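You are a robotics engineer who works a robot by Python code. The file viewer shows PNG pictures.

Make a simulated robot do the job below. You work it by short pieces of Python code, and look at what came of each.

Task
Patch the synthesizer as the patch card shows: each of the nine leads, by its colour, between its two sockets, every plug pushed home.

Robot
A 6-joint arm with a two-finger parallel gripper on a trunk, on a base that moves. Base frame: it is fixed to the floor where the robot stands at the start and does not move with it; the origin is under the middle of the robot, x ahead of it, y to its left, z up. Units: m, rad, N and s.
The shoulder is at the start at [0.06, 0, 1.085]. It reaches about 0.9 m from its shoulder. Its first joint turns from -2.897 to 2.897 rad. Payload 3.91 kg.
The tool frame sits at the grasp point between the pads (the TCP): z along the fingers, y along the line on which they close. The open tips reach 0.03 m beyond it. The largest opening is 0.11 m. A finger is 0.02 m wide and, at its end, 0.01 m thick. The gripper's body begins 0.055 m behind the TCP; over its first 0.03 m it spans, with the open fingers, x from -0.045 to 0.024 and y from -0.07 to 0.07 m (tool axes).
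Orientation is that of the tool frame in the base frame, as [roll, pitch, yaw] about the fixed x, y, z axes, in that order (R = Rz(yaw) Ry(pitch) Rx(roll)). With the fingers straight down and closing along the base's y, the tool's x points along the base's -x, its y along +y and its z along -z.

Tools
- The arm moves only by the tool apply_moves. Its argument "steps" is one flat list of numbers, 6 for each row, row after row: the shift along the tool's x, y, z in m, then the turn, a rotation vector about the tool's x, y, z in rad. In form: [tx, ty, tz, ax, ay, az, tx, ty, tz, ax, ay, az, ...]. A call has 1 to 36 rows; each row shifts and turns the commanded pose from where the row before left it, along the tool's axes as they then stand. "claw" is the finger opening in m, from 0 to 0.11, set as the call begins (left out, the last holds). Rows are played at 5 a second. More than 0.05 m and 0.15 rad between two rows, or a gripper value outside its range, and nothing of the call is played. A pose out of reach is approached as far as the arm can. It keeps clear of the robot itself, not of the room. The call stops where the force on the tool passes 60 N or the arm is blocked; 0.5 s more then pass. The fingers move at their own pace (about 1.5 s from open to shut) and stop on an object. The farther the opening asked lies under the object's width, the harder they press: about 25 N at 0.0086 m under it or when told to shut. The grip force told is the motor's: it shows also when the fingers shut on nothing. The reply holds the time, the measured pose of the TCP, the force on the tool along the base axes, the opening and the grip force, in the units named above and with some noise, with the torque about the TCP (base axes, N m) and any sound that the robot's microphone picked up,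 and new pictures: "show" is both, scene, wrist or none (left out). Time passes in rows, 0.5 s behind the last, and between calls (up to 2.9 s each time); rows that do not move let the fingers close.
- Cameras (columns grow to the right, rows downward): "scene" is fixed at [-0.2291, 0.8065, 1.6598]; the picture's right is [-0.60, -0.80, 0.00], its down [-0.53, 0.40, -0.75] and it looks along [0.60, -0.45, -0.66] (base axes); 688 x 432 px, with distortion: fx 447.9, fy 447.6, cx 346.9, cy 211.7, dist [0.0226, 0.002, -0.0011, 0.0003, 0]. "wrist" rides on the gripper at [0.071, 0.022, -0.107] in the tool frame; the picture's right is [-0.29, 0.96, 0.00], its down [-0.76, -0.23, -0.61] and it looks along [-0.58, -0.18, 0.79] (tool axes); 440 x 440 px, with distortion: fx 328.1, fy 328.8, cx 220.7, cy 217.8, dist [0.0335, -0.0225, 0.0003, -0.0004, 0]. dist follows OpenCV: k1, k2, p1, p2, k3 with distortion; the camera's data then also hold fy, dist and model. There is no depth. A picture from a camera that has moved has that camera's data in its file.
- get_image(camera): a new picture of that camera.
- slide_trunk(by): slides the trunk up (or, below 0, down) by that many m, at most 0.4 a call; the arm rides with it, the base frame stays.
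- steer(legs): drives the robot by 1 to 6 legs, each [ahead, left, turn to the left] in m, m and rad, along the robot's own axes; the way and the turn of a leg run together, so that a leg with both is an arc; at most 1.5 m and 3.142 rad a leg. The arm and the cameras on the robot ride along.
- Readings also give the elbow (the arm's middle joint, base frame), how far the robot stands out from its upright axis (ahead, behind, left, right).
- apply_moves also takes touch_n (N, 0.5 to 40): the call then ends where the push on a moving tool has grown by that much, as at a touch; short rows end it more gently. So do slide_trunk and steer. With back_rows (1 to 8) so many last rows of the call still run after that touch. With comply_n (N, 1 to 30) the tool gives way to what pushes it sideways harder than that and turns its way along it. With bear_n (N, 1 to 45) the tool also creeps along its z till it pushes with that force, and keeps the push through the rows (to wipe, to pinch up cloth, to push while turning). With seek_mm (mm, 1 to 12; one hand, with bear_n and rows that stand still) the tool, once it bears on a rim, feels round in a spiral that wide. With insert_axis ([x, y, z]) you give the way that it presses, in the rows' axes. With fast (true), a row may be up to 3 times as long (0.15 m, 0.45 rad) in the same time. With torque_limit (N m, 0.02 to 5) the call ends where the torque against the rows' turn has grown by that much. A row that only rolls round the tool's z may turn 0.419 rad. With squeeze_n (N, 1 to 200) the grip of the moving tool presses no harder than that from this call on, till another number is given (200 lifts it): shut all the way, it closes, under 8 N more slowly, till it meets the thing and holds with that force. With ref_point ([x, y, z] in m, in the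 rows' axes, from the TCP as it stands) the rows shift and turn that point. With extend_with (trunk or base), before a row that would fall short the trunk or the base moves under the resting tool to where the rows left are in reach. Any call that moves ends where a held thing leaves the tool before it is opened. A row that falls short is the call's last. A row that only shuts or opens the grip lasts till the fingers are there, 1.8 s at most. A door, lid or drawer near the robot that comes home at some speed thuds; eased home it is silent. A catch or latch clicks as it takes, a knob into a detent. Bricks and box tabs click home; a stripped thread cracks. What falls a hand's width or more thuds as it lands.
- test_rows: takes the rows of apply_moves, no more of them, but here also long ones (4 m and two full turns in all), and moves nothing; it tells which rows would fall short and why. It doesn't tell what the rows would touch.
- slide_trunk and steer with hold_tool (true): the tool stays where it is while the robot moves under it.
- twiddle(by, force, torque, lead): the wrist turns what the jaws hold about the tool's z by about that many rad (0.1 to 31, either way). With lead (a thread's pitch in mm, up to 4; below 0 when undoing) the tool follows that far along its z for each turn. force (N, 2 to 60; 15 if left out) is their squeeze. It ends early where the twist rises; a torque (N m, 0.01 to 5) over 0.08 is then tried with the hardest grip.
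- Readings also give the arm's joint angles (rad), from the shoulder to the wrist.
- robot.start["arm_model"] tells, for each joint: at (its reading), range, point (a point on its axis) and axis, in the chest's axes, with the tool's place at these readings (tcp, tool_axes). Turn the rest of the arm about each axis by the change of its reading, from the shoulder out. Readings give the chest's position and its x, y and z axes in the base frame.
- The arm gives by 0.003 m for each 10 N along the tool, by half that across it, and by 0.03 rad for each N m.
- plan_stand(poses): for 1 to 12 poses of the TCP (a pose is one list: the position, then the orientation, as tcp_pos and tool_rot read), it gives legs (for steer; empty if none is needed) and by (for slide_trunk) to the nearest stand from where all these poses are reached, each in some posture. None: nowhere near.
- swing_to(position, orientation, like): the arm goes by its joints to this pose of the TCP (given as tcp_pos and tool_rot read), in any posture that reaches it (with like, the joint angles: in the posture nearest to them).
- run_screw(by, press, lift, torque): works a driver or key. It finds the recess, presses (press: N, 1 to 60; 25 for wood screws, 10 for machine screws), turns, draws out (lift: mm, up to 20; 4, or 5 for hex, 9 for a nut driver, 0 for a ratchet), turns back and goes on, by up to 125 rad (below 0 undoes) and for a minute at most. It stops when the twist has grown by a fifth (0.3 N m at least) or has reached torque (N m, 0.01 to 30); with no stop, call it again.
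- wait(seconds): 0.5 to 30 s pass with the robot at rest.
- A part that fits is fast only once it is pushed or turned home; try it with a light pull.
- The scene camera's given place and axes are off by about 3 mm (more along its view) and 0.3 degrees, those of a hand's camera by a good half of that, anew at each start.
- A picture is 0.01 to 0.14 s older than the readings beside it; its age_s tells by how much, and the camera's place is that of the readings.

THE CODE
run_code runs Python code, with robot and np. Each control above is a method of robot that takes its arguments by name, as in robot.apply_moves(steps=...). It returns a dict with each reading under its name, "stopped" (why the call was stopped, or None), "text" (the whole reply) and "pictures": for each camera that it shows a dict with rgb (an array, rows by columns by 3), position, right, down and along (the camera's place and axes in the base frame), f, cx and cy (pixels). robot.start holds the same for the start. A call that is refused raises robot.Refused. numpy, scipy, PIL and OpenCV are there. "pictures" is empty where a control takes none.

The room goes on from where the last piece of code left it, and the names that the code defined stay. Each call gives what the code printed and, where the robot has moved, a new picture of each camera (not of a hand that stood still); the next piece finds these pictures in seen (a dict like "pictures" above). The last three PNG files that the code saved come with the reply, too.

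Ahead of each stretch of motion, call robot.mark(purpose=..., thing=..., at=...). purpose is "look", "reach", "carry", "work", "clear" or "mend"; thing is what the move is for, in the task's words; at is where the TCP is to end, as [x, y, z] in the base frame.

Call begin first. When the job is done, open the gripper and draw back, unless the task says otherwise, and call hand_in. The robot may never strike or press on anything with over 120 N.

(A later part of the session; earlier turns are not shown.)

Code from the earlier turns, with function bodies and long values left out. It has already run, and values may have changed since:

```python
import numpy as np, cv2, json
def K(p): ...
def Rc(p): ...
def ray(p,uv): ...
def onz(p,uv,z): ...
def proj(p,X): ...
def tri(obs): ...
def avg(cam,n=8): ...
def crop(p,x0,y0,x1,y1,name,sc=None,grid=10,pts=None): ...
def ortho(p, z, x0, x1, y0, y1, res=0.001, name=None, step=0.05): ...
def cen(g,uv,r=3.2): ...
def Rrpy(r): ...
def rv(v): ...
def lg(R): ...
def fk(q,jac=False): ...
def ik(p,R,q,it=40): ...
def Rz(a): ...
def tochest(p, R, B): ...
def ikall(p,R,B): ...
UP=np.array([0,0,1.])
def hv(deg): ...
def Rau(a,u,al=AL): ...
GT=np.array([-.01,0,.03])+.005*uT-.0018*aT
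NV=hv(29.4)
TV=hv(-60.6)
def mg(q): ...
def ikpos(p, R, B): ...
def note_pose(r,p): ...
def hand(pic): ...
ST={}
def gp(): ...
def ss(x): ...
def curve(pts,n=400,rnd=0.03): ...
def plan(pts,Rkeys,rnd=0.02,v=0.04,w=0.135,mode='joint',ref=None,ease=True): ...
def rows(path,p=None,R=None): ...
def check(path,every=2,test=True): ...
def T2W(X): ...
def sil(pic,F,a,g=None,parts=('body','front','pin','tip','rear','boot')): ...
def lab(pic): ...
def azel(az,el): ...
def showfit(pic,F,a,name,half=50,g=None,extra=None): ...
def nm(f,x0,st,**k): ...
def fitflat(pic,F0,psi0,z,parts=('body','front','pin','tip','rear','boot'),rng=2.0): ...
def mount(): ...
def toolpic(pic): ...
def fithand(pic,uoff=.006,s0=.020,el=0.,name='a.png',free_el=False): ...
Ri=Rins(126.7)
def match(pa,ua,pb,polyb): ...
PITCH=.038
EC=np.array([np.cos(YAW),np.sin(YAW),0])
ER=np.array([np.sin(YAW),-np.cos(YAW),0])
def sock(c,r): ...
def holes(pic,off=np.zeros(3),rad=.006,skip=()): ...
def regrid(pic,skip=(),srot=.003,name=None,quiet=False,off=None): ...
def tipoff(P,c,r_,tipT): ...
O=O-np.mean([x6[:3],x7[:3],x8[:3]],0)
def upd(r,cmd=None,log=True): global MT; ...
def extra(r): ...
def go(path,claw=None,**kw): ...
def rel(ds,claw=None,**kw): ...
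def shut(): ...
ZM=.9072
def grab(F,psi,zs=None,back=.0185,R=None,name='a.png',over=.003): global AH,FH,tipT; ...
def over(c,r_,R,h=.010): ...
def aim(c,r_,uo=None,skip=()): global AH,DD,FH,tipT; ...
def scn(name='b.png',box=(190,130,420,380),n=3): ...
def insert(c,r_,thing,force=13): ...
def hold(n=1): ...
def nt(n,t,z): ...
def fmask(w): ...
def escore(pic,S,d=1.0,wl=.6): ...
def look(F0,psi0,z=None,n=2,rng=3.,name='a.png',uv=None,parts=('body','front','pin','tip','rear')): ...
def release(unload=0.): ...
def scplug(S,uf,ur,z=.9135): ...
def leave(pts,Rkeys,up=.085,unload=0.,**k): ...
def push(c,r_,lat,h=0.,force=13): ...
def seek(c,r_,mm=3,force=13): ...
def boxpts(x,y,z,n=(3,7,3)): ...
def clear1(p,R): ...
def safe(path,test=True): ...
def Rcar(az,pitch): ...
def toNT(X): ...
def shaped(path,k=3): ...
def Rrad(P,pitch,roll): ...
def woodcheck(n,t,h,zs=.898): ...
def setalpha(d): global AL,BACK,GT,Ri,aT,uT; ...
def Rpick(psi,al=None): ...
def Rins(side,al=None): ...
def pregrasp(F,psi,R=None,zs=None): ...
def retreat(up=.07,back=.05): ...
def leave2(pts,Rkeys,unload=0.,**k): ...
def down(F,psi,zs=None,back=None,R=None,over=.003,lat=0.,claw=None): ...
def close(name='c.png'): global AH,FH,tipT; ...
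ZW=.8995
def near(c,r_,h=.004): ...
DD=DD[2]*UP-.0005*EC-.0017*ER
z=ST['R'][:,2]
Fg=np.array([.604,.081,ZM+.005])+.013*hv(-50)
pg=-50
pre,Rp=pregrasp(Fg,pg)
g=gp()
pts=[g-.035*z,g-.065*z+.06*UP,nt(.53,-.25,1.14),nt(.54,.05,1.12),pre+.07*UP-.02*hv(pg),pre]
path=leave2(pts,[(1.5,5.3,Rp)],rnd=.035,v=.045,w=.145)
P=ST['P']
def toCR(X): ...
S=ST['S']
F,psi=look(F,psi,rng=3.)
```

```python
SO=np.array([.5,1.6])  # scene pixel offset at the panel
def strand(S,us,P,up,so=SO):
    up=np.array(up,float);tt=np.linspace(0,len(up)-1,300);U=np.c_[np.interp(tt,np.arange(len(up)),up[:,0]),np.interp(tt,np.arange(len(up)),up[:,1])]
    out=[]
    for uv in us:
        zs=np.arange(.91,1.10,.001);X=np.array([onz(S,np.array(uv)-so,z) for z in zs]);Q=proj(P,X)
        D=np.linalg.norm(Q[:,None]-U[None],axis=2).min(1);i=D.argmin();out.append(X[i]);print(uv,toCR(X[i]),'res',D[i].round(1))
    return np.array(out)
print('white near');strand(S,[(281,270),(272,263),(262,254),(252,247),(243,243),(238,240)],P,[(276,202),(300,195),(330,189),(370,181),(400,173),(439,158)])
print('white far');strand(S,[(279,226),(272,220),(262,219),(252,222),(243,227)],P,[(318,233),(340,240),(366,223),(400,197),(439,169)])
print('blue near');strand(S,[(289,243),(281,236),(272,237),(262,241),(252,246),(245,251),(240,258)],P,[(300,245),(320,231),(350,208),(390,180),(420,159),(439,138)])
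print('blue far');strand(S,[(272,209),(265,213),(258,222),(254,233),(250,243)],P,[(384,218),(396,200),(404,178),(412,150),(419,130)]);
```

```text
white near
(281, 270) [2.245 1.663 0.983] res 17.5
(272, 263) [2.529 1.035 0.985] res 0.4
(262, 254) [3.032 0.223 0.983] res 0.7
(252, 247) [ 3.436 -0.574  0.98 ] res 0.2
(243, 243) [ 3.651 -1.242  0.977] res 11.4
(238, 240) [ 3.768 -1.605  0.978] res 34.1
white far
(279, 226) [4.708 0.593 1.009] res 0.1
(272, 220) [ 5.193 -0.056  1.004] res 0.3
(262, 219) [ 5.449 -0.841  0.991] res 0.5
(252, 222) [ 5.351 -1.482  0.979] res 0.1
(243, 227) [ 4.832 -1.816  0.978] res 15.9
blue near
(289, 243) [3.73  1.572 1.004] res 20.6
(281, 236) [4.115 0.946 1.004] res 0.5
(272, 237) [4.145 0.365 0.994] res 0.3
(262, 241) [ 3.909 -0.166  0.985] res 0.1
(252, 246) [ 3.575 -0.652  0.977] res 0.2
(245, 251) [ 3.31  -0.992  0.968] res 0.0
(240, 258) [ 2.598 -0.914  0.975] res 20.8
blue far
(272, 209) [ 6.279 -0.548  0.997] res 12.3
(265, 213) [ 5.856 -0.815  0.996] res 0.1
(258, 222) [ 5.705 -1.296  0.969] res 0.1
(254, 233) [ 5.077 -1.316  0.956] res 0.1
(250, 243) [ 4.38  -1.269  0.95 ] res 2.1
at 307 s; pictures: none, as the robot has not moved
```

```python
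Fm=F-np.array([-.0026,.0016,0])*.5
st,z=down(Fm,psi,back=.0205)
if st and z<.916: close()
```

```text
t 308.6 rows 10 stopped stopped in row 7: the force on the tool changed by as much a err mm [ 1.5 -0.3  4.5] rot [0.003 0.005 0.003] F [0.3, 0.4, 0.8] w 0.0226 0.1 q [-0.136  0.867  1.651 -1.59   0.768 -0.796] []
grip z 0.9134
t 309.4 rows 1 stopped  err mm [ 0.4 -0.1  0.3] rot [0.001 0.003 0.003] F [0.8, 0.8, 0.9] w 0.0107 24.9 q [-0.134  0.869  1.651 -1.592  0.768 -0.796] []
in hand: s,y,yaw [18.36  1.22 -0.29] score 3.73 tip px [215.9 122.7]
at 309 s; pictures: scene, wrist, c.png
```

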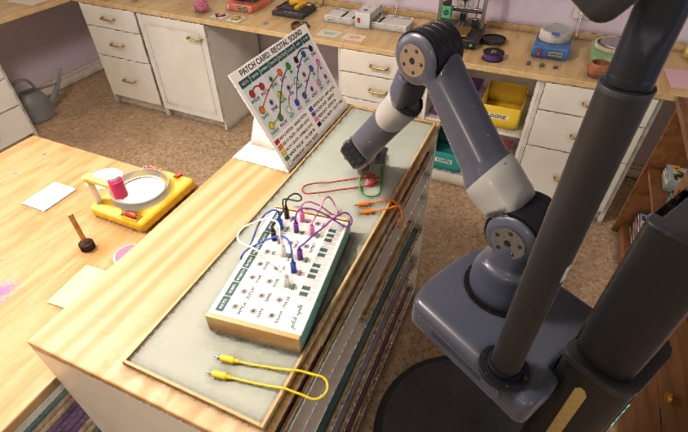

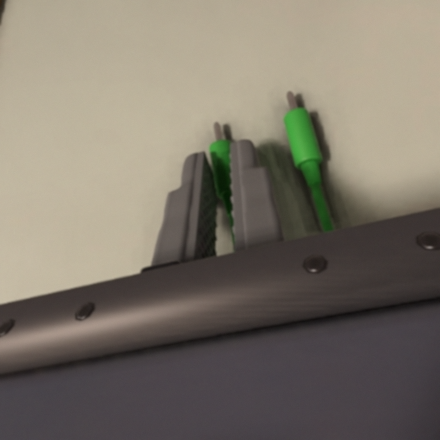

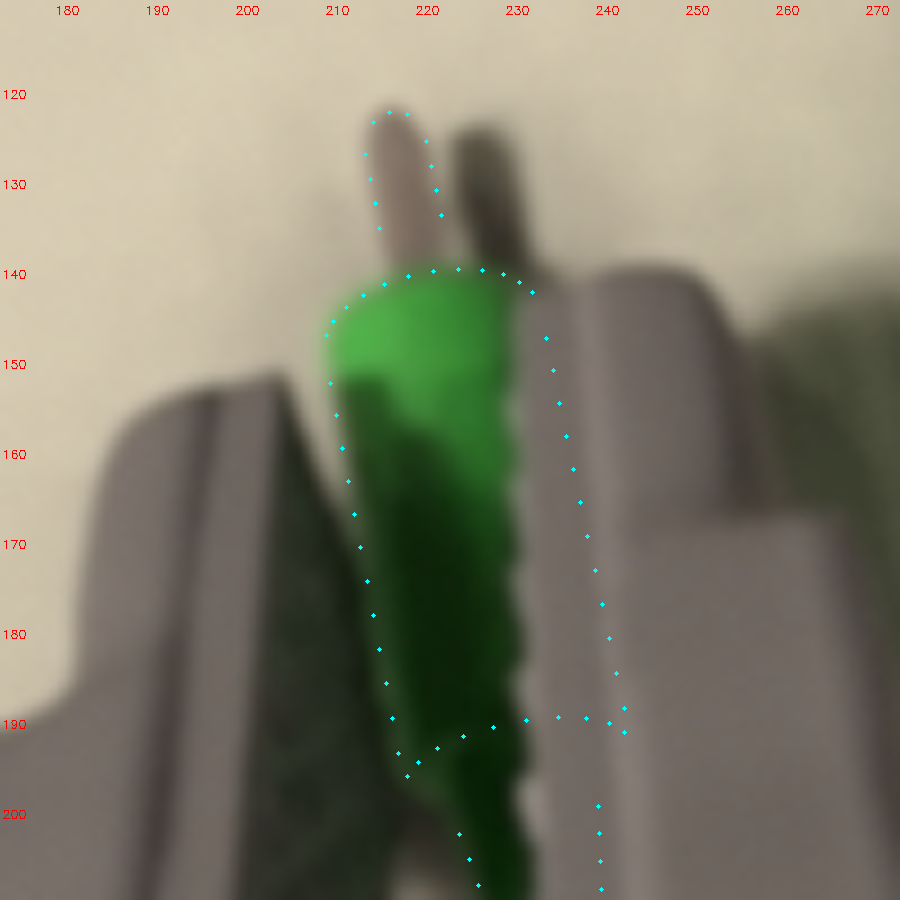

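```python
g=gp();print(toNT(g))
pts=[g+.05*UP,nt(.548,.205,1.20),nt(.57,.17,1.295),nt(.68,-.05,1.295),nt(.83,-.27,1.295),nt(.872,-.555,1.287)]
path=plan(pts,[(1,3,Rrad(pts[2],62,-50)),(3,4,Rrad(pts[3],74,15)),(4,5.8,Rrad(pts[5],17,90))],rnd=.05,v=.049,w=.147)
print(len(path))
if len(path)<=33: path=shaped(path)
elif len(path)<=34: path=shaped(path,2)
safe(path)
st=np.array(rows(path)).reshape(-1,6);print(len(path),np.linalg.norm(st[:,:3],axis=1).max(),np.linalg.norm(st[:,3:],axis=1).max())
assert len(path)<=36
robot.mark(purpose='carry',thing='green lead',at=[float(x) for x in path[-1][0]])
go(path)
S=scn(box=(0,150,200,370),n=1)
```

```text
[0.57  0.218 0.913]
36
rows 36 clear table,synth,plugs,card mm [ 36. 128. 147. 148.] at [0 0 0 0] | min elbow 0.27 min j6 0.43 max j6 1.66 max|j5| 1.54 max|j7| 1.59 step 0.21
every row is in reach
36 0.04735197581114267 0.13914905633205338
t 317.7 rows 36 stopped  err mm [-0.1 -1.4  0.8] rot [0.005 0.001 0.   ] F [-0.6, -0.1, 0.8] w 0.0108 24.9 q [-1.056  1.018  0.305 -0.014  0.539  1.59 ] []
at 318 s; pictures: scene, wrist, b.png
```

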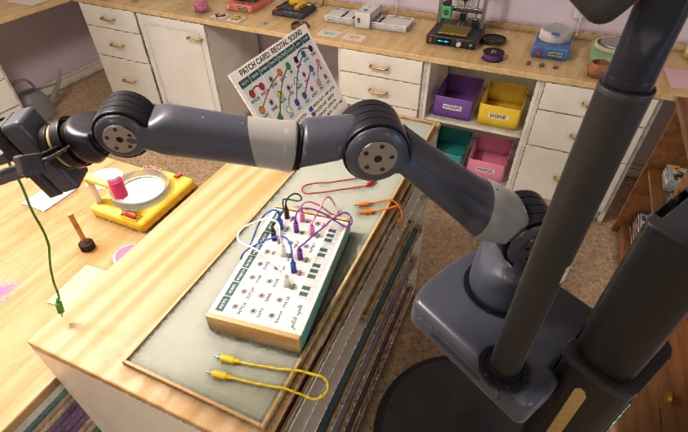

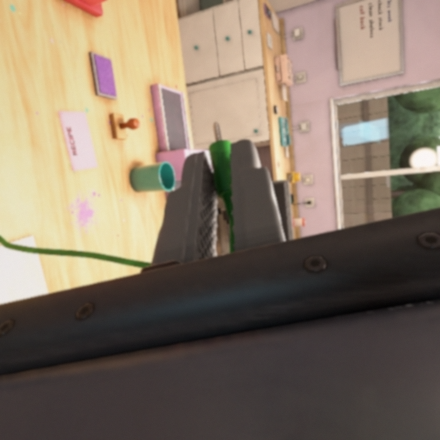

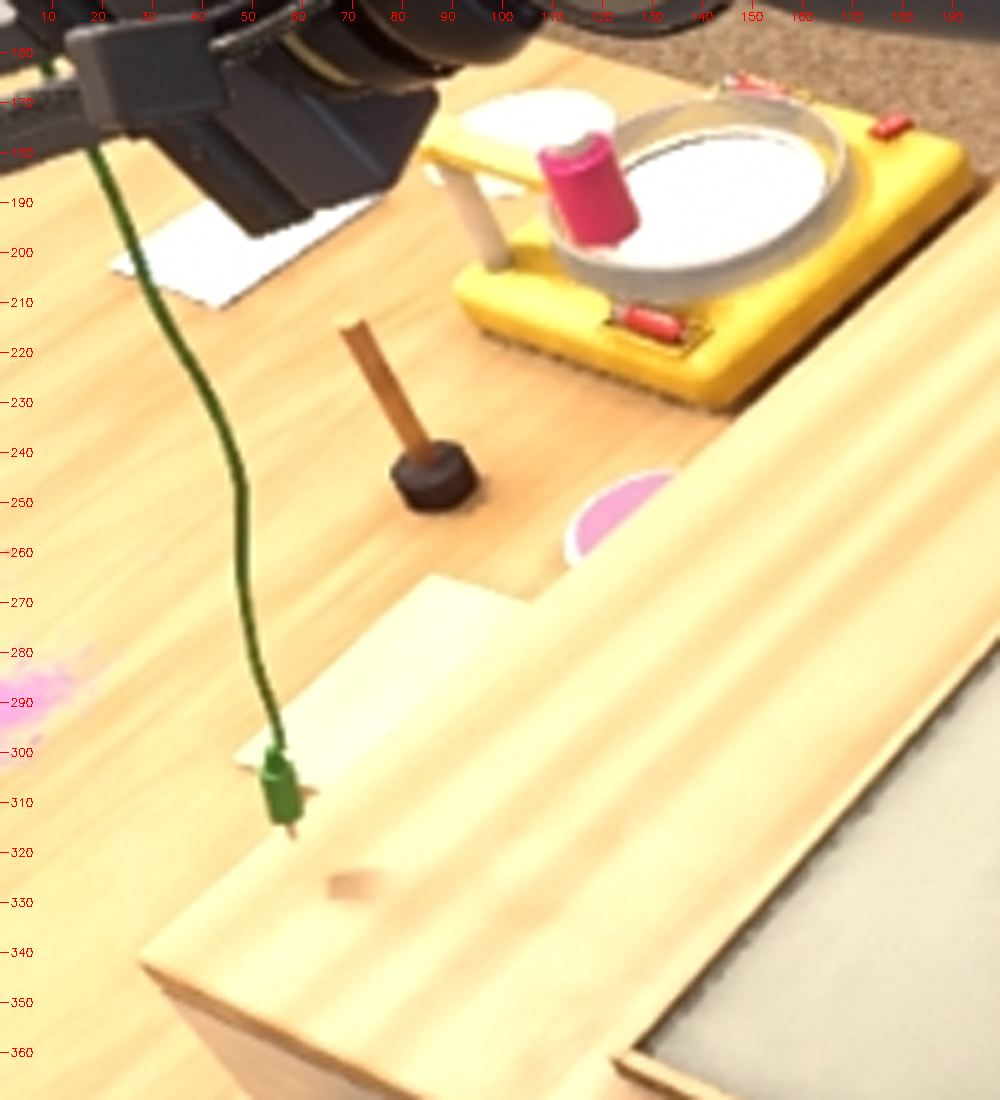

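```python
def findcol(S,box,col):
    x0,y0,x1,y1=box;im=S['rgb'][y0:y1,x0:x1].astype(float);R_,G_,B_=im[...,0],im[...,1],im[...,2]
    m={'green':(G_>R_+15)&(G_>B_+20),'orange':(R_>200)&(G_<150)&(B_<80),'red':(R_>150)&(G_<80)&(B_<80)}[col]
    ys,xs=np.nonzero(m);k=ys>=ys.max()-8;return np.array([xs[k].mean()+x0,ys[k].mean()+y0])
for i in range(5):
    r=robot.get_image(camera='scene');Sx=r['pictures']['scene'];uv=findcol(Sx,(20,260,140,340),'green');print(r.get('time_s'),uv.round(1),toNT(onz(Sx,uv,.95)))
```

```text
None [ 87.9 296.2] [ 0.884 -0.509  0.95 ]
None [ 88.5 296.4] [ 0.883 -0.509  0.95 ]
None [ 88.8 295.5] [ 0.884 -0.507  0.95 ]
None [ 88.8 295.5] [ 0.884 -0.507  0.95 ]
None [ 89.1 296.2] [ 0.882 -0.508  0.95 ]
at 321 s; pictures: none, as the robot has not moved
```

```python
C0=nt(.88,-.51,.905);dr=NV*-.864+TV*.504
e=over(2,0,Ri,h=.008)
pts=[nt(.866,-.552,1.25),C0+.105*dr+[0,0,.318],C0+.195*dr+[0,0,.255],C0+.255*dr+[0,0,.17],e+.02*UP-.008*EC,e]
path=plan(pts,[(1,4.8,Ri)],rnd=.015,v=.023)
safe(path)
robot.mark(purpose='carry',thing='green lead',at=[float(x) for x in path[-1][0]])
go(path);aim(2,0)
S=scn(box=(60,170,340,400),n=1)
```

```text
rows 23 clear table,synth,plugs,card mm [114.  80.  81. 463.] at [22 22 22 22] | min elbow 0.35 min j6 0.41 max j6 1.66 max|j5| 0.52 max|j7| 2.19 step 0.15
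every row is in reach
t 326.4 rows 23 stopped  err mm [-2.7 -0.6  1.2] rot [-0.001  0.001  0.001] F [-0.7, -0.3, -0.6] w 0.0108 24.4 q [-1.171  0.925  1.004 -0.517  1.552  2.199] []
grid {(1, 0): 0.11, (1, 1): 0.2, (1, 2): 0.11, (2, 0): 0.1, (3, 1): 0.24} shift mm [ 0.32  0.56 -0.64] rot [-0.0026 -0.0009 -0.0006]
in hand: s,y,yaw [18.01  1.15 -0.25] score 3.91 tip px [215.9 123.3]
tip - socket (right,front,up) mm [-1.56  2.61  9.68] axis [0.002 0.006]
at 329 s; pictures: scene, wrist, a.png, b.png
```

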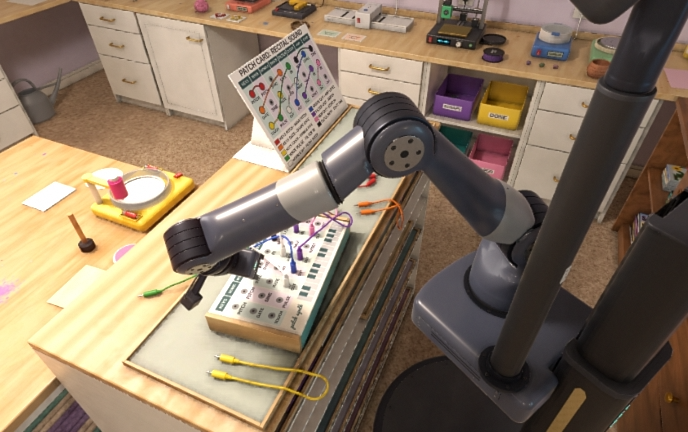

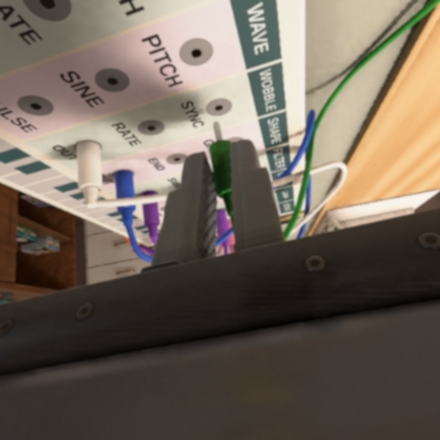

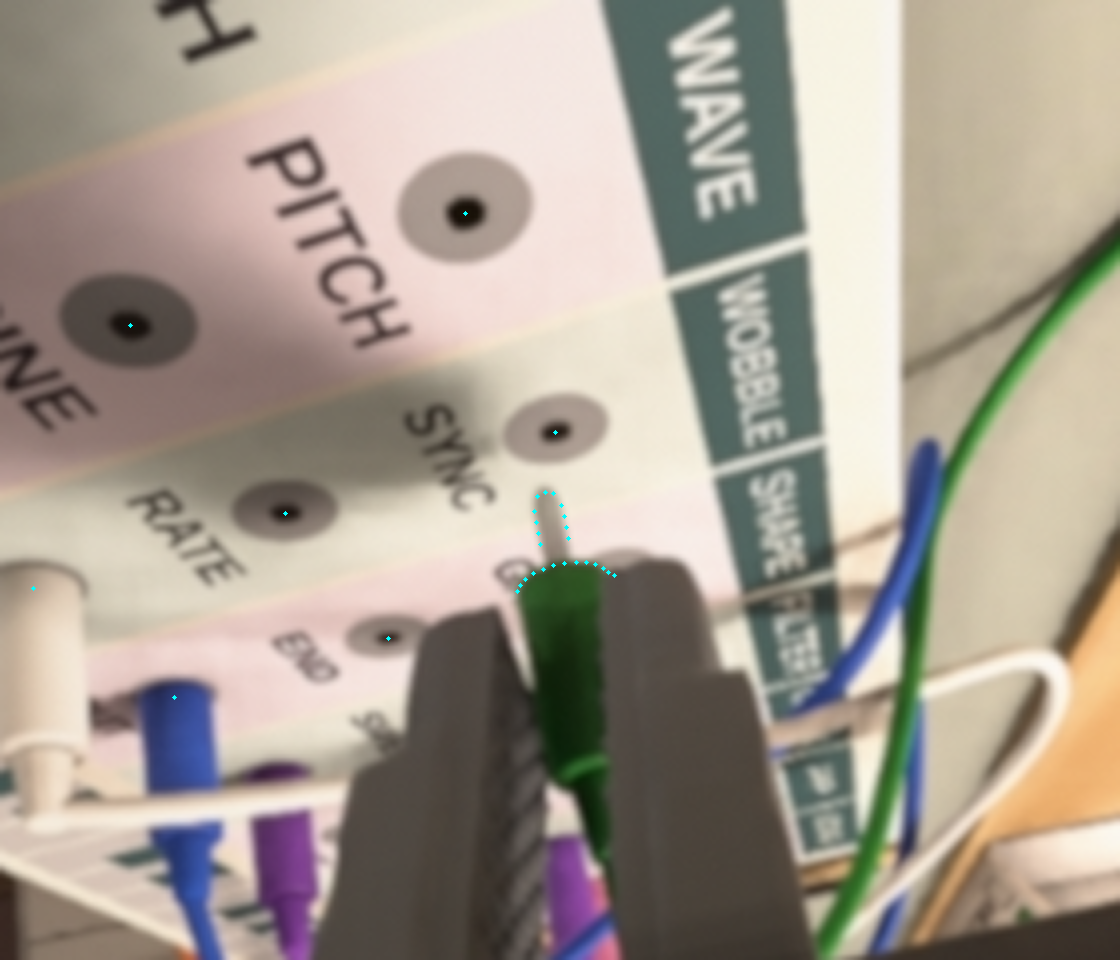

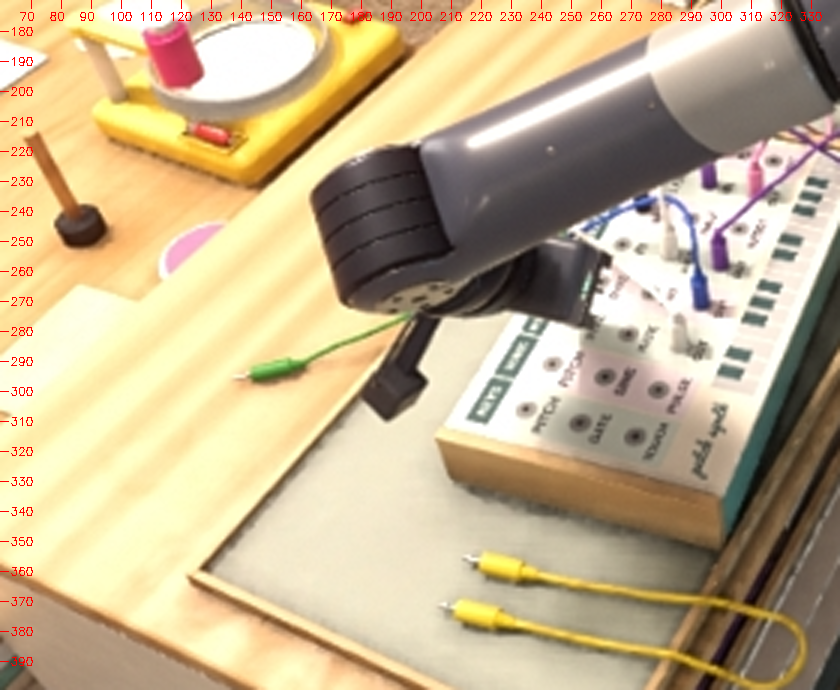

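```python
path=plan([over(2.5,0,Ri,h=.0045),over(4,0,Ri,h=.0045)],[],v=.011,rnd=.01)
robot.mark(purpose='carry',thing='green lead',at=[float(x) for x in path[-1][0]])
go(path);aim(4,0)
S=scn(box=(100,190,340,360),n=1)
```

```text
t 331.2 rows 9 stopped  err mm [-0.1  0.6  0.2] rot [0.001 0.002 0.   ] F [-0.7, -0.3, 0.1] w 0.0108 24.7 q [-1.045  0.852  1.161 -0.56   1.422  2.142] []
grid {(2, 1): 0.04, (3, 0): 0.07, (3, 1): 0.06, (5, 2): 0.07} shift mm [ 0.25  0.85 -0.47] rot [-0.001  -0.0004 -0.0005]
in hand: s,y,yaw [17.92  1.57 -1.29] score 3.52 tip px [215.7 123.5]
tip - socket (right,front,up) mm [-0.74 -0.17  4.51] axis [-0.     0.024]
at 331 s; pictures: scene, wrist, a.png, b.png
```

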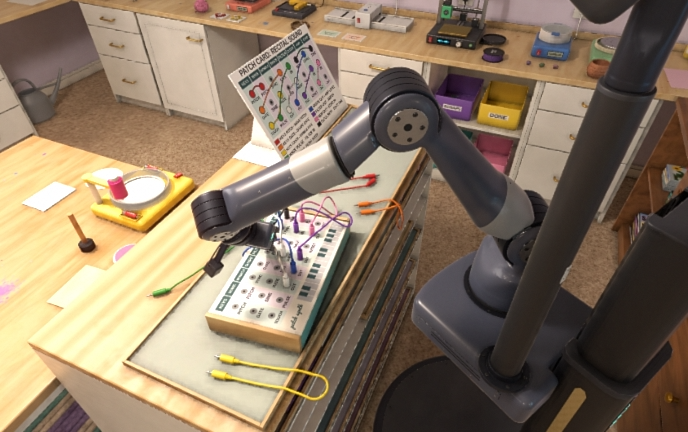

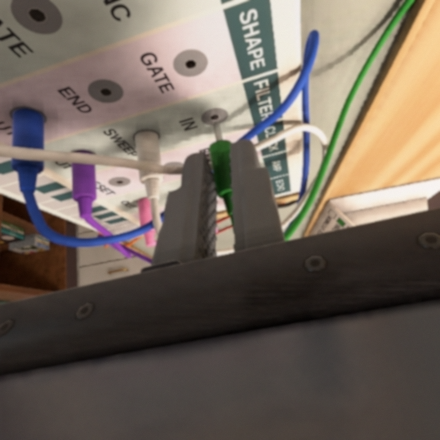

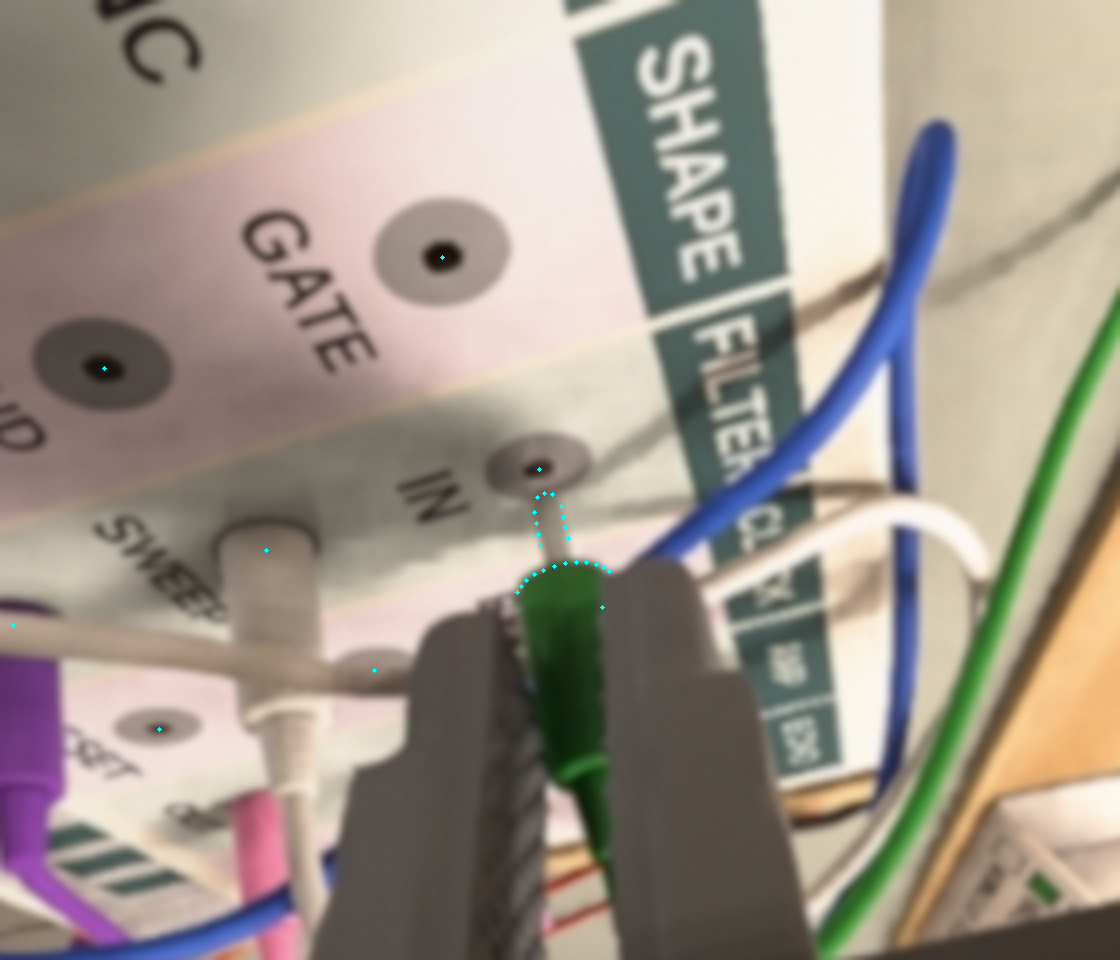

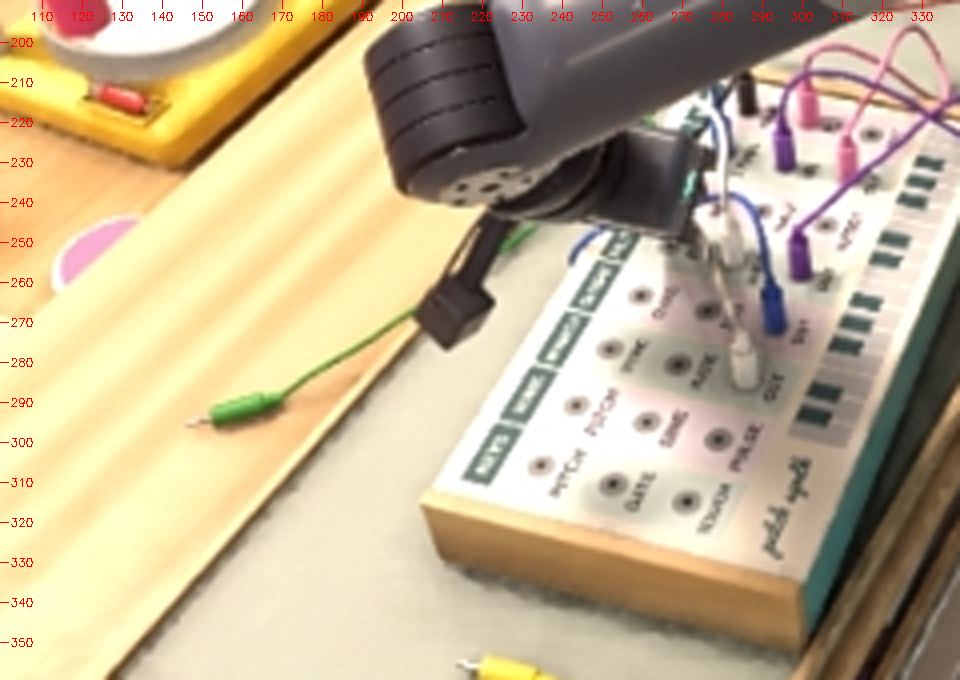

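```python
def blend(k=.7):
    global DD
    e=(ST['pm']-ST['p'])*[1,1,0];DD=DD-k*e;print('use',(np.array([DD@EC,DD@ER,DD[2]])*1e3).round(2))
blend()
r=insert(4,0,'green lead, plug into FILTER IN')
S=scn(box=(130,270,200,315),n=2)
```

```text
use [-0.48 -0.06  4.51]
t 335.1 rows 15 stopped stopped in row 15: the force on the tool changed by as much  err mm [-0.8  0.   5.9] rot [-0.011 -0.007 -0.001] F [1.3, -0.4, 2.5] w 0.0108 24.6 q [-1.051  0.883  1.169 -0.574  1.4    2.171] ['heard: snap']
grid {(2, 0): 0.04, (2, 1): 0.04, (3, 0): 0.07, (3, 1): 0.0} shift mm [0.82 1.31 0.11] rot [-0.0001 -0.0005 -0.0009]
tip - socket (right,front,up) mm [ -0.43  -0.07 -12.98] axis [0.013 0.023]
SNAP (4, 0)
at 336 s; pictures: scene, wrist, a.png, b.png
```

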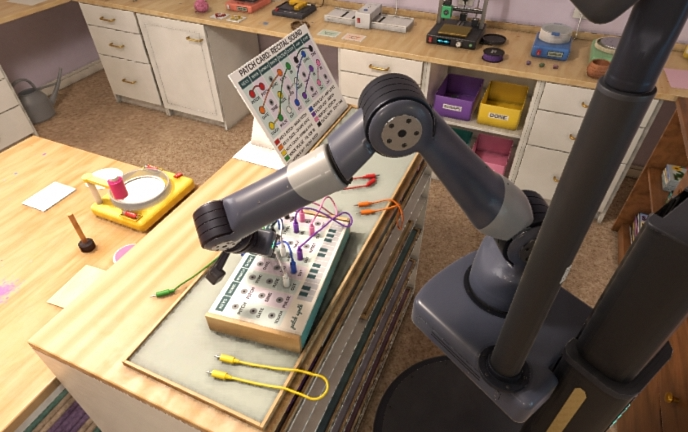

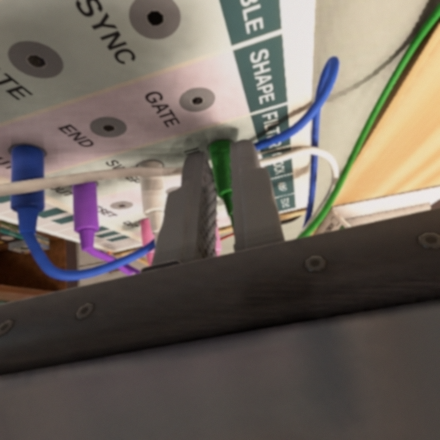

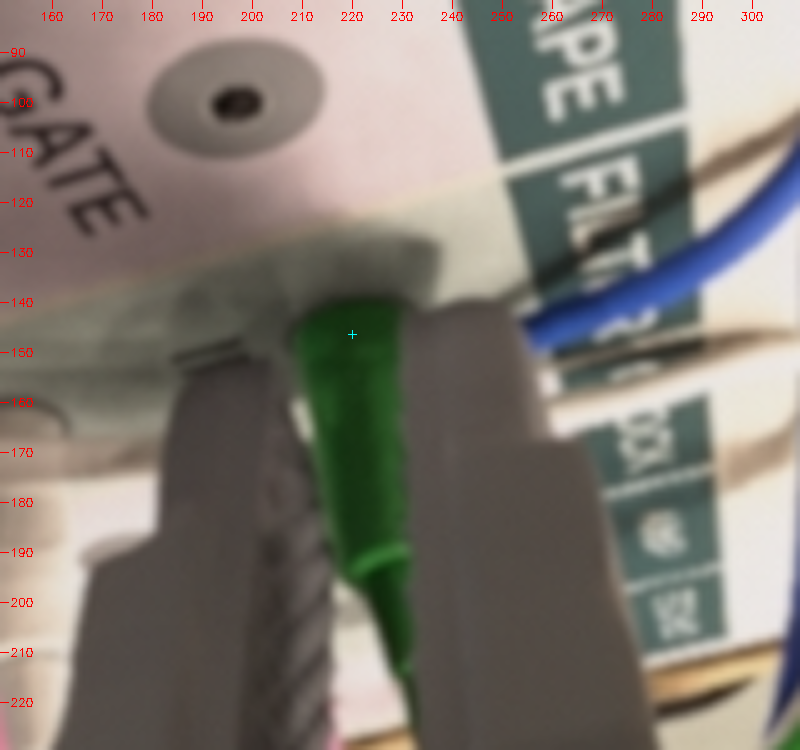

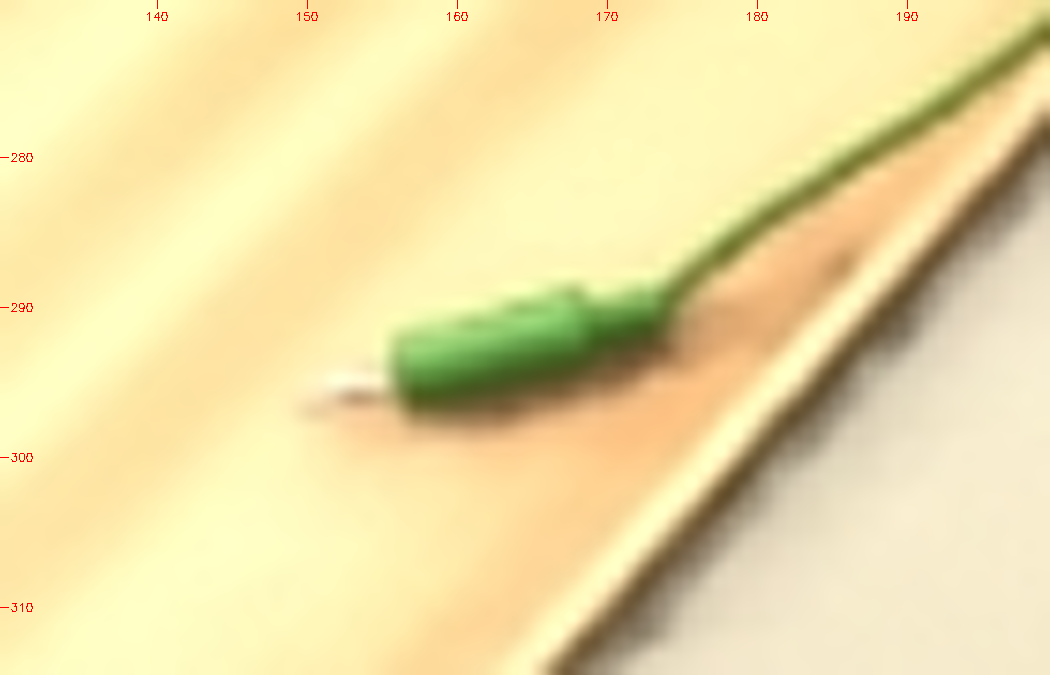

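```python
F2,p2=scplug(S,(156,294.3),(168.3,291.3),z=ZW+.006);F2+=np.array([-.0021,.003,0]);print(toNT(F2))
g=gp();z=ST['R'][:,2]
setalpha(45)
pre,Rp=pregrasp(F2,p2,zs=ZW);pre=pre+.004*UP+.004*hv(p2);print(toNT(pre))
g=gp()
pts=[g-.035*z,g-.085*z,nt(.70,-.41,1.065),pre+.06*UP-.02*TV,pre]
path=leave2(pts,[(1.6,4.3,Rp)],rnd=.03,v=.035)
safe(path)
for i,(p,R) in list(enumerate(path))[::2]:
    G=p+R@GT;print(i,toNT(G),ikpos(p,R,ST['B']).round(2),(clear1(p,R)[0]*1e3).round(0))
```

```text
scene plug [0.49  0.766 0.906] 72 0.025
[ 0.803 -0.43   0.906]
[ 0.783 -0.412  0.93 ]
rows 19 clear table,synth,plugs,card mm [ 45.  32.  30. 353.] at [18 18  0 18] | min elbow 0.8 min j6 0.38 max j6 1.56 max|j5| 0.84 max|j7| 2.28 step 0.13
every row is in reach
0 [ 0.626 -0.262  0.973] [-1.05  0.88  1.17 -0.57  1.39  2.17] [ 91.  50.  30. 387.]
2 [ 0.624 -0.293  1.014] [-1.1   0.86  1.07 -0.54  1.52  2.14] [133.  92.  75. 424.]
4 [ 0.638 -0.331  1.045] [-1.08  0.85  0.93 -0.39  1.55  2.09] [188. 147. 126. 445.]
6 [ 0.662 -0.363  1.054] [-1.03  0.86  0.83 -0.2   1.5   2.09] [207. 166. 149. 446.]
8 [ 0.685 -0.389  1.058] [-0.98  0.86  0.8  -0.02  1.39  2.14] [215. 174. 158. 445.]
10 [ 0.707 -0.407  1.052] [-0.94  0.85  0.84  0.15  1.2   2.2 ] [202. 161. 159. 433.]
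12 [ 0.732 -0.418  1.036] [-0.9   0.85  0.94  0.3   0.96  2.25] [173. 132. 146. 408.]
14 [ 0.758 -0.425  1.011] [-0.88  0.88  1.02  0.46  0.71  2.28] [136.  99. 136. 387.]
16 [ 0.779 -0.424  0.974] [-0.87  0.94  1.11  0.67  0.44  2.23] [ 89.  62. 106. 371.]
18 [ 0.783 -0.412  0.93 ] [-0.85  1.01  1.13  0.84  0.38  2.05] [ 45.  32.  70. 353.]
at 336 s; pictures: scene, wrist
```

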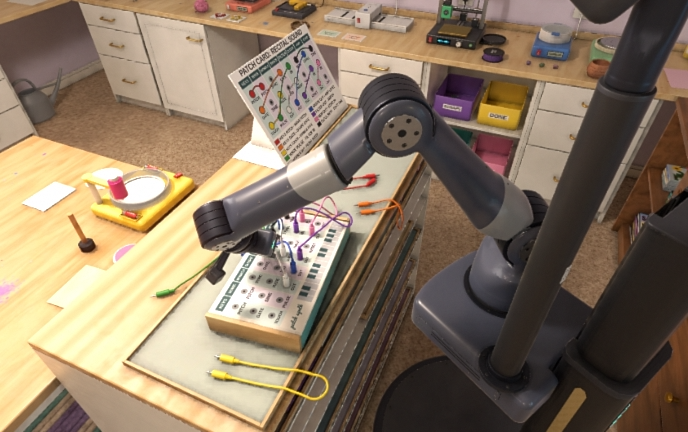

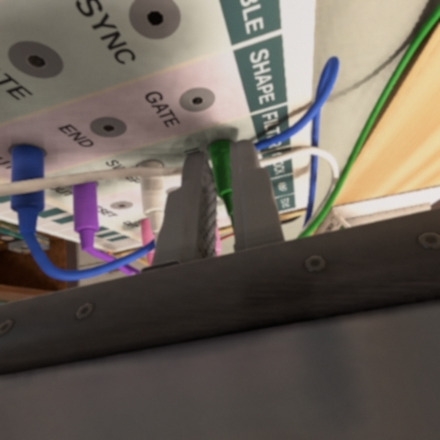

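```python
robot.mark(purpose='reach',thing='green lead, second plug',at=[float(x) for x in path[-1][0]])
go(path,claw=.022)
def look(F0,psi0,z=None,n=2,rng=3.,name='a.png',uv=None,parts=('body','front','pin','tip','rear')):
    z=ZM+.005 if z is None else z
    W=avg('wrist',n);W['vis']=fmask(ST['r']['width']);ST['W']=W
    if uv is not None: F0=onz(W,uv,z)
    F,psi,sc=fitflat(W,F0,psi0,z,parts=parts,rng=rng);showfit(W,F,hv(psi),name,half=60)
    sh=(ST['p']-hand(W)[0])*[1,1,0];print('plug',F.round(4),toNT(F),round(psi,1),'score',round(sc,2),'shift',(sh*1e3).round(1))
    return F+.3*sh,psi
F,psi=look(F2,p2,z=ZW+.006,rng=6.)
S=scn(box=(130,190,370,350),n=2)
```

```text
t 340.6 rows 19 stopped  err mm [0.4 2.5 2.1] rot [-0.     0.004  0.005] F [-0.1, -0.1, -0.7] w 0.0218 0.1 q [-0.848  1.009  1.121  0.834  0.391  2.053] []
plug [0.4896 0.7649 0.9055] [ 0.802 -0.426  0.906] 74.1 score 3.69 shift [-0.4 -1.2 -0. ]
at 341 s; pictures: scene, wrist, a.png, b.png
```

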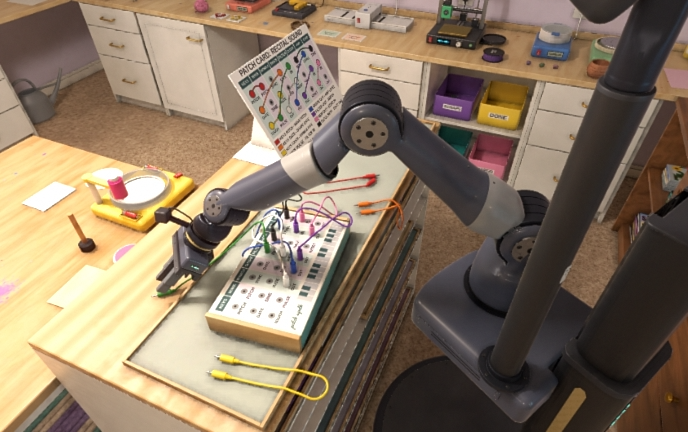

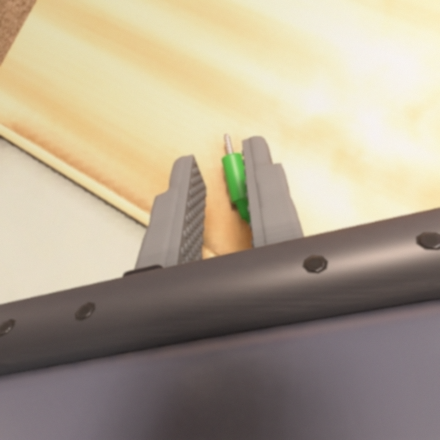

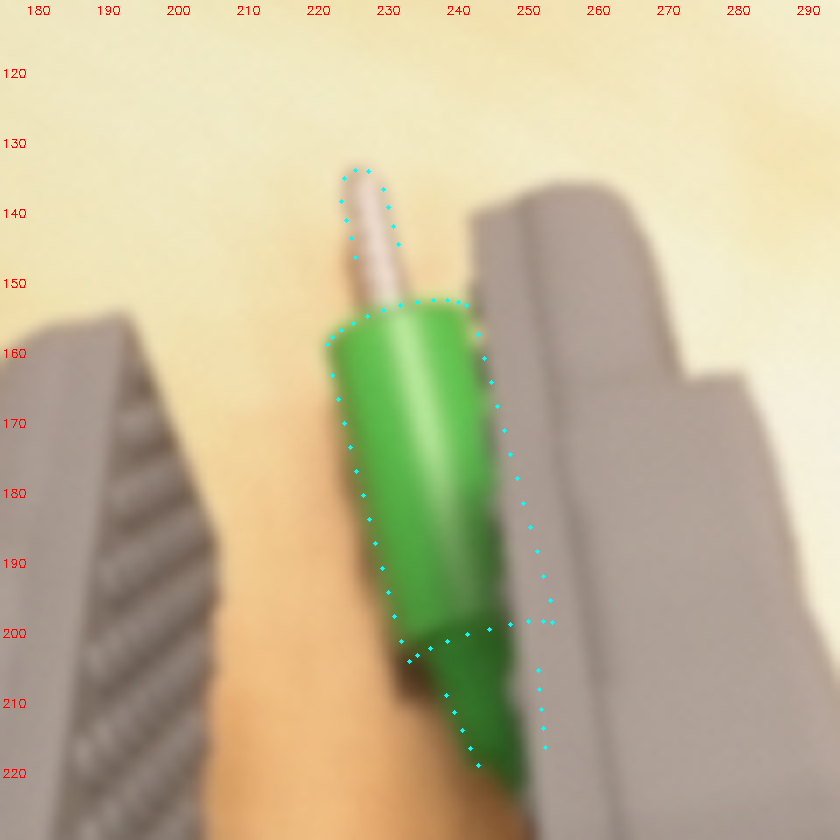

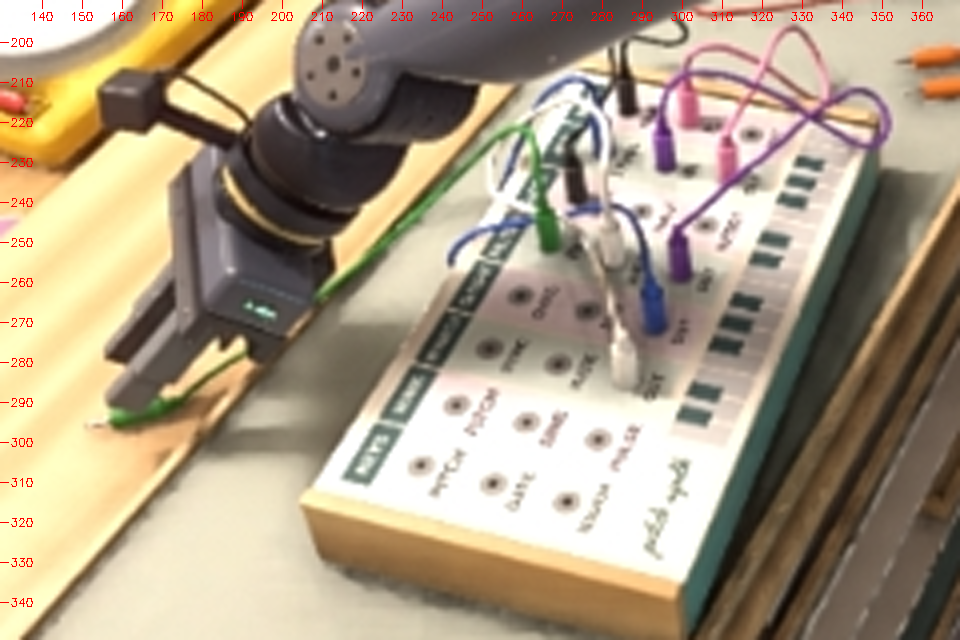

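```python
st,z=down(F,psi,zs=ZW)
if st and z<.9085: close()
```

```text
t 343.1 rows 11 stopped stopped in row 10: the force on the tool changed by as much  err mm [-0.9  0.3  3.6] rot [ 0.002 -0.    -0.001] F [-0.1, -0.2, -0.6] w 0.0218 0.0 q [-0.834  1.061  1.108  0.956  0.396  1.887] []
grip z 0.9049
t 344.1 rows 1 stopped  err mm [ 0.5 -0.9  0.8] rot [ 0.001  0.    -0.   ] F [-0.8, 0.2, 1.2] w 0.0102 25.3 q [-0.833  1.059  1.112  0.958  0.398  1.885] []
in hand: s,y,yaw [21.24  1.22 -0.8 ] score 3.86 tip px [211.6 113.3]
at 344 s; pictures: scene, wrist, c.png
```

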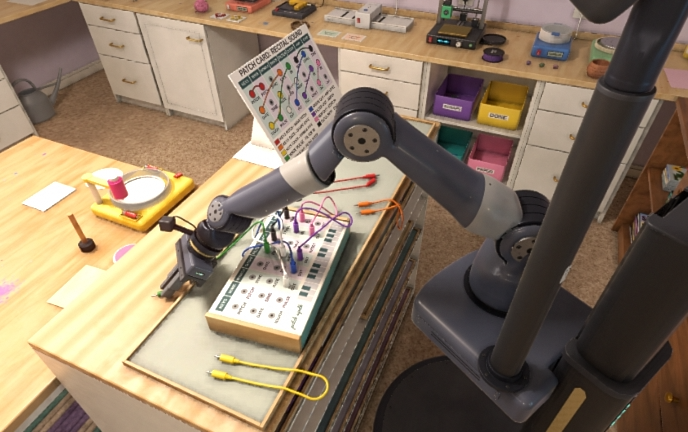

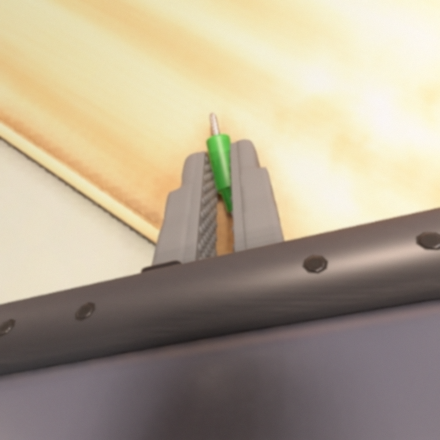

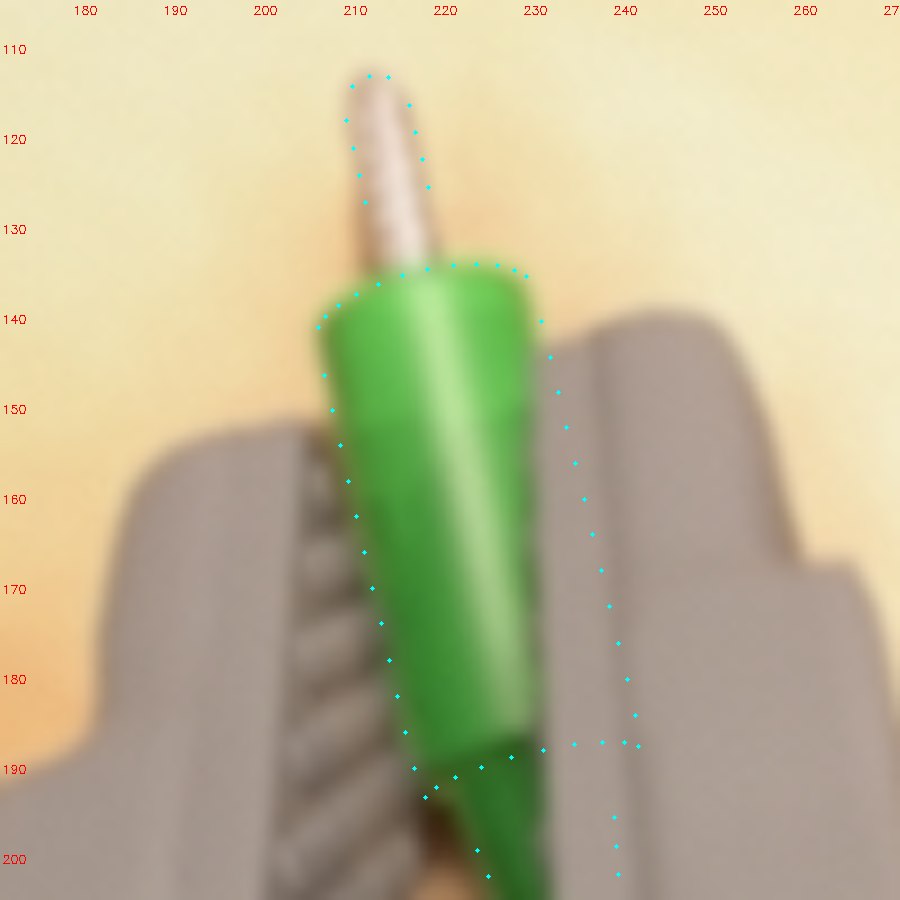

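```python
g=gp()
pts=[g+.035*UP,nt(.75,-.395,1.035),nt(.63,-.355,1.08),over(1,2,Ri)+.028*UP,over(1,2,Ri,h=.008)]
path=plan(pts,[(.8,3.8,Ri)],rnd=.03,v=.035)
safe(path)
robot.mark(purpose='carry',thing='green lead, second plug',at=[float(x) for x in path[-1][0]])
go(path);aim(1,2);blend()
```

```text
rows 20 clear table,synth,plugs,card mm [ 36.  28.  62. 348.] at [0 0 0 0] | min elbow 0.63 min j6 0.41 max j6 1.74 max|j5| 0.9 max|j7| 2.38 step 0.15
every row is in reach
t 348.4 rows 20 stopped  err mm [-1.   0.3 -0.6] rot [-0.002  0.002 -0.002] F [0.3, 0.2, -0.3] w 0.0103 25.2 q [-1.342  0.909  1.124 -0.571  1.663  2.384] []
grid {(0, 1): 0.06, (0, 2): 0.07, (1, 0): 0.06, (1, 1): 0.18, (1, 2): 0.33, (2, 0): 0.25, (2, 1): 0.44, (3, 0): 0.19} shift mm [ 0.31  0.66 -0.78] rot [-0.0028 -0.0014 -0.001 ]
in hand: s,y,yaw [21.23  1.25 -0.4 ] score 3.53 tip px [212.2 113.1]
tip - socket (right,front,up) mm [-0.47  0.66  6.99] axis [0.004 0.011]
use [-0.08  0.38  6.99]
at 348 s; pictures: scene, wrist, a.png
```

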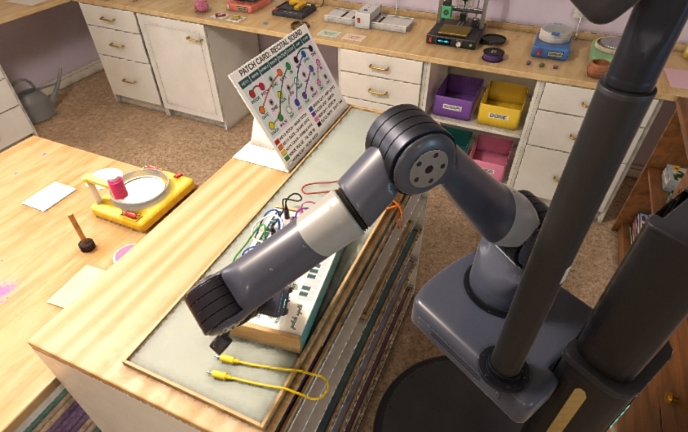

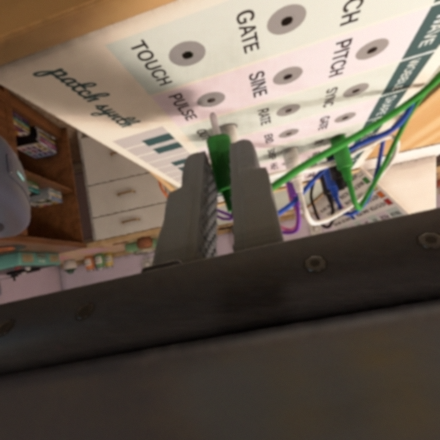

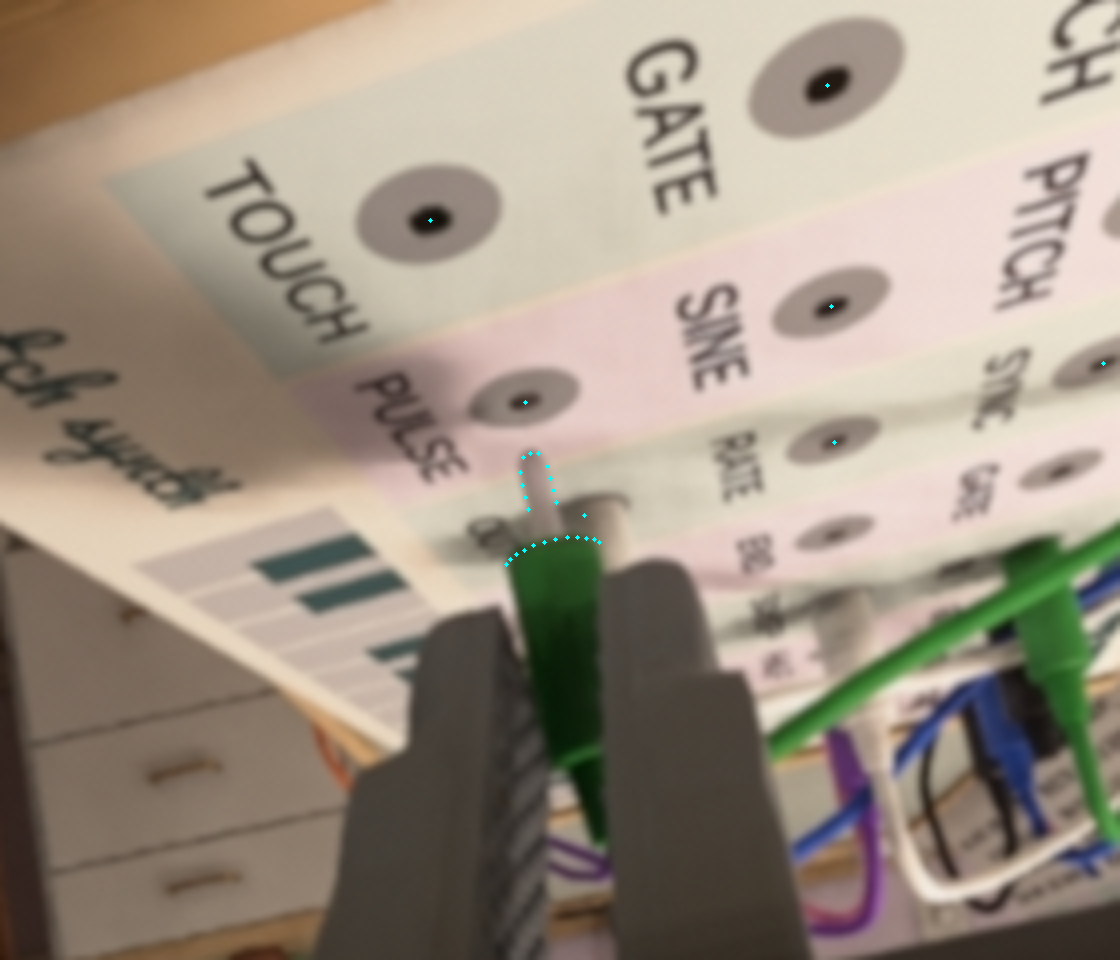

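```python
r=insert(1,2,'green lead, plug into WAVE PULSE')
S=scn(box=(190,335,340,410),n=3)
```

```text
t 352.0 rows 15 stopped stopped in row 15: the force on the tool changed by as much  err mm [0.4 0.7 5.2] rot [-0.005  0.003 -0.008] F [-1.8, -1.9, 3.6] w 0.0103 24.4 q [-1.339  0.948  1.122 -0.569  1.639  2.403] ['heard: snap']
grid {(0, 0): 0.08, (0, 1): 0.11, (1, 0): 0.17, (1, 1): 0.11, (2, 0): 0.18} shift mm [-0.15  0.41 -0.44] rot [-0.0017 -0.0014  0.0006]
tip - socket (right,front,up) mm [ -0.16  -0.19 -13.62] axis [0.005 0.013]
SNAP (1, 2)
at 352 s; pictures: scene, wrist, a.png, b.png
```

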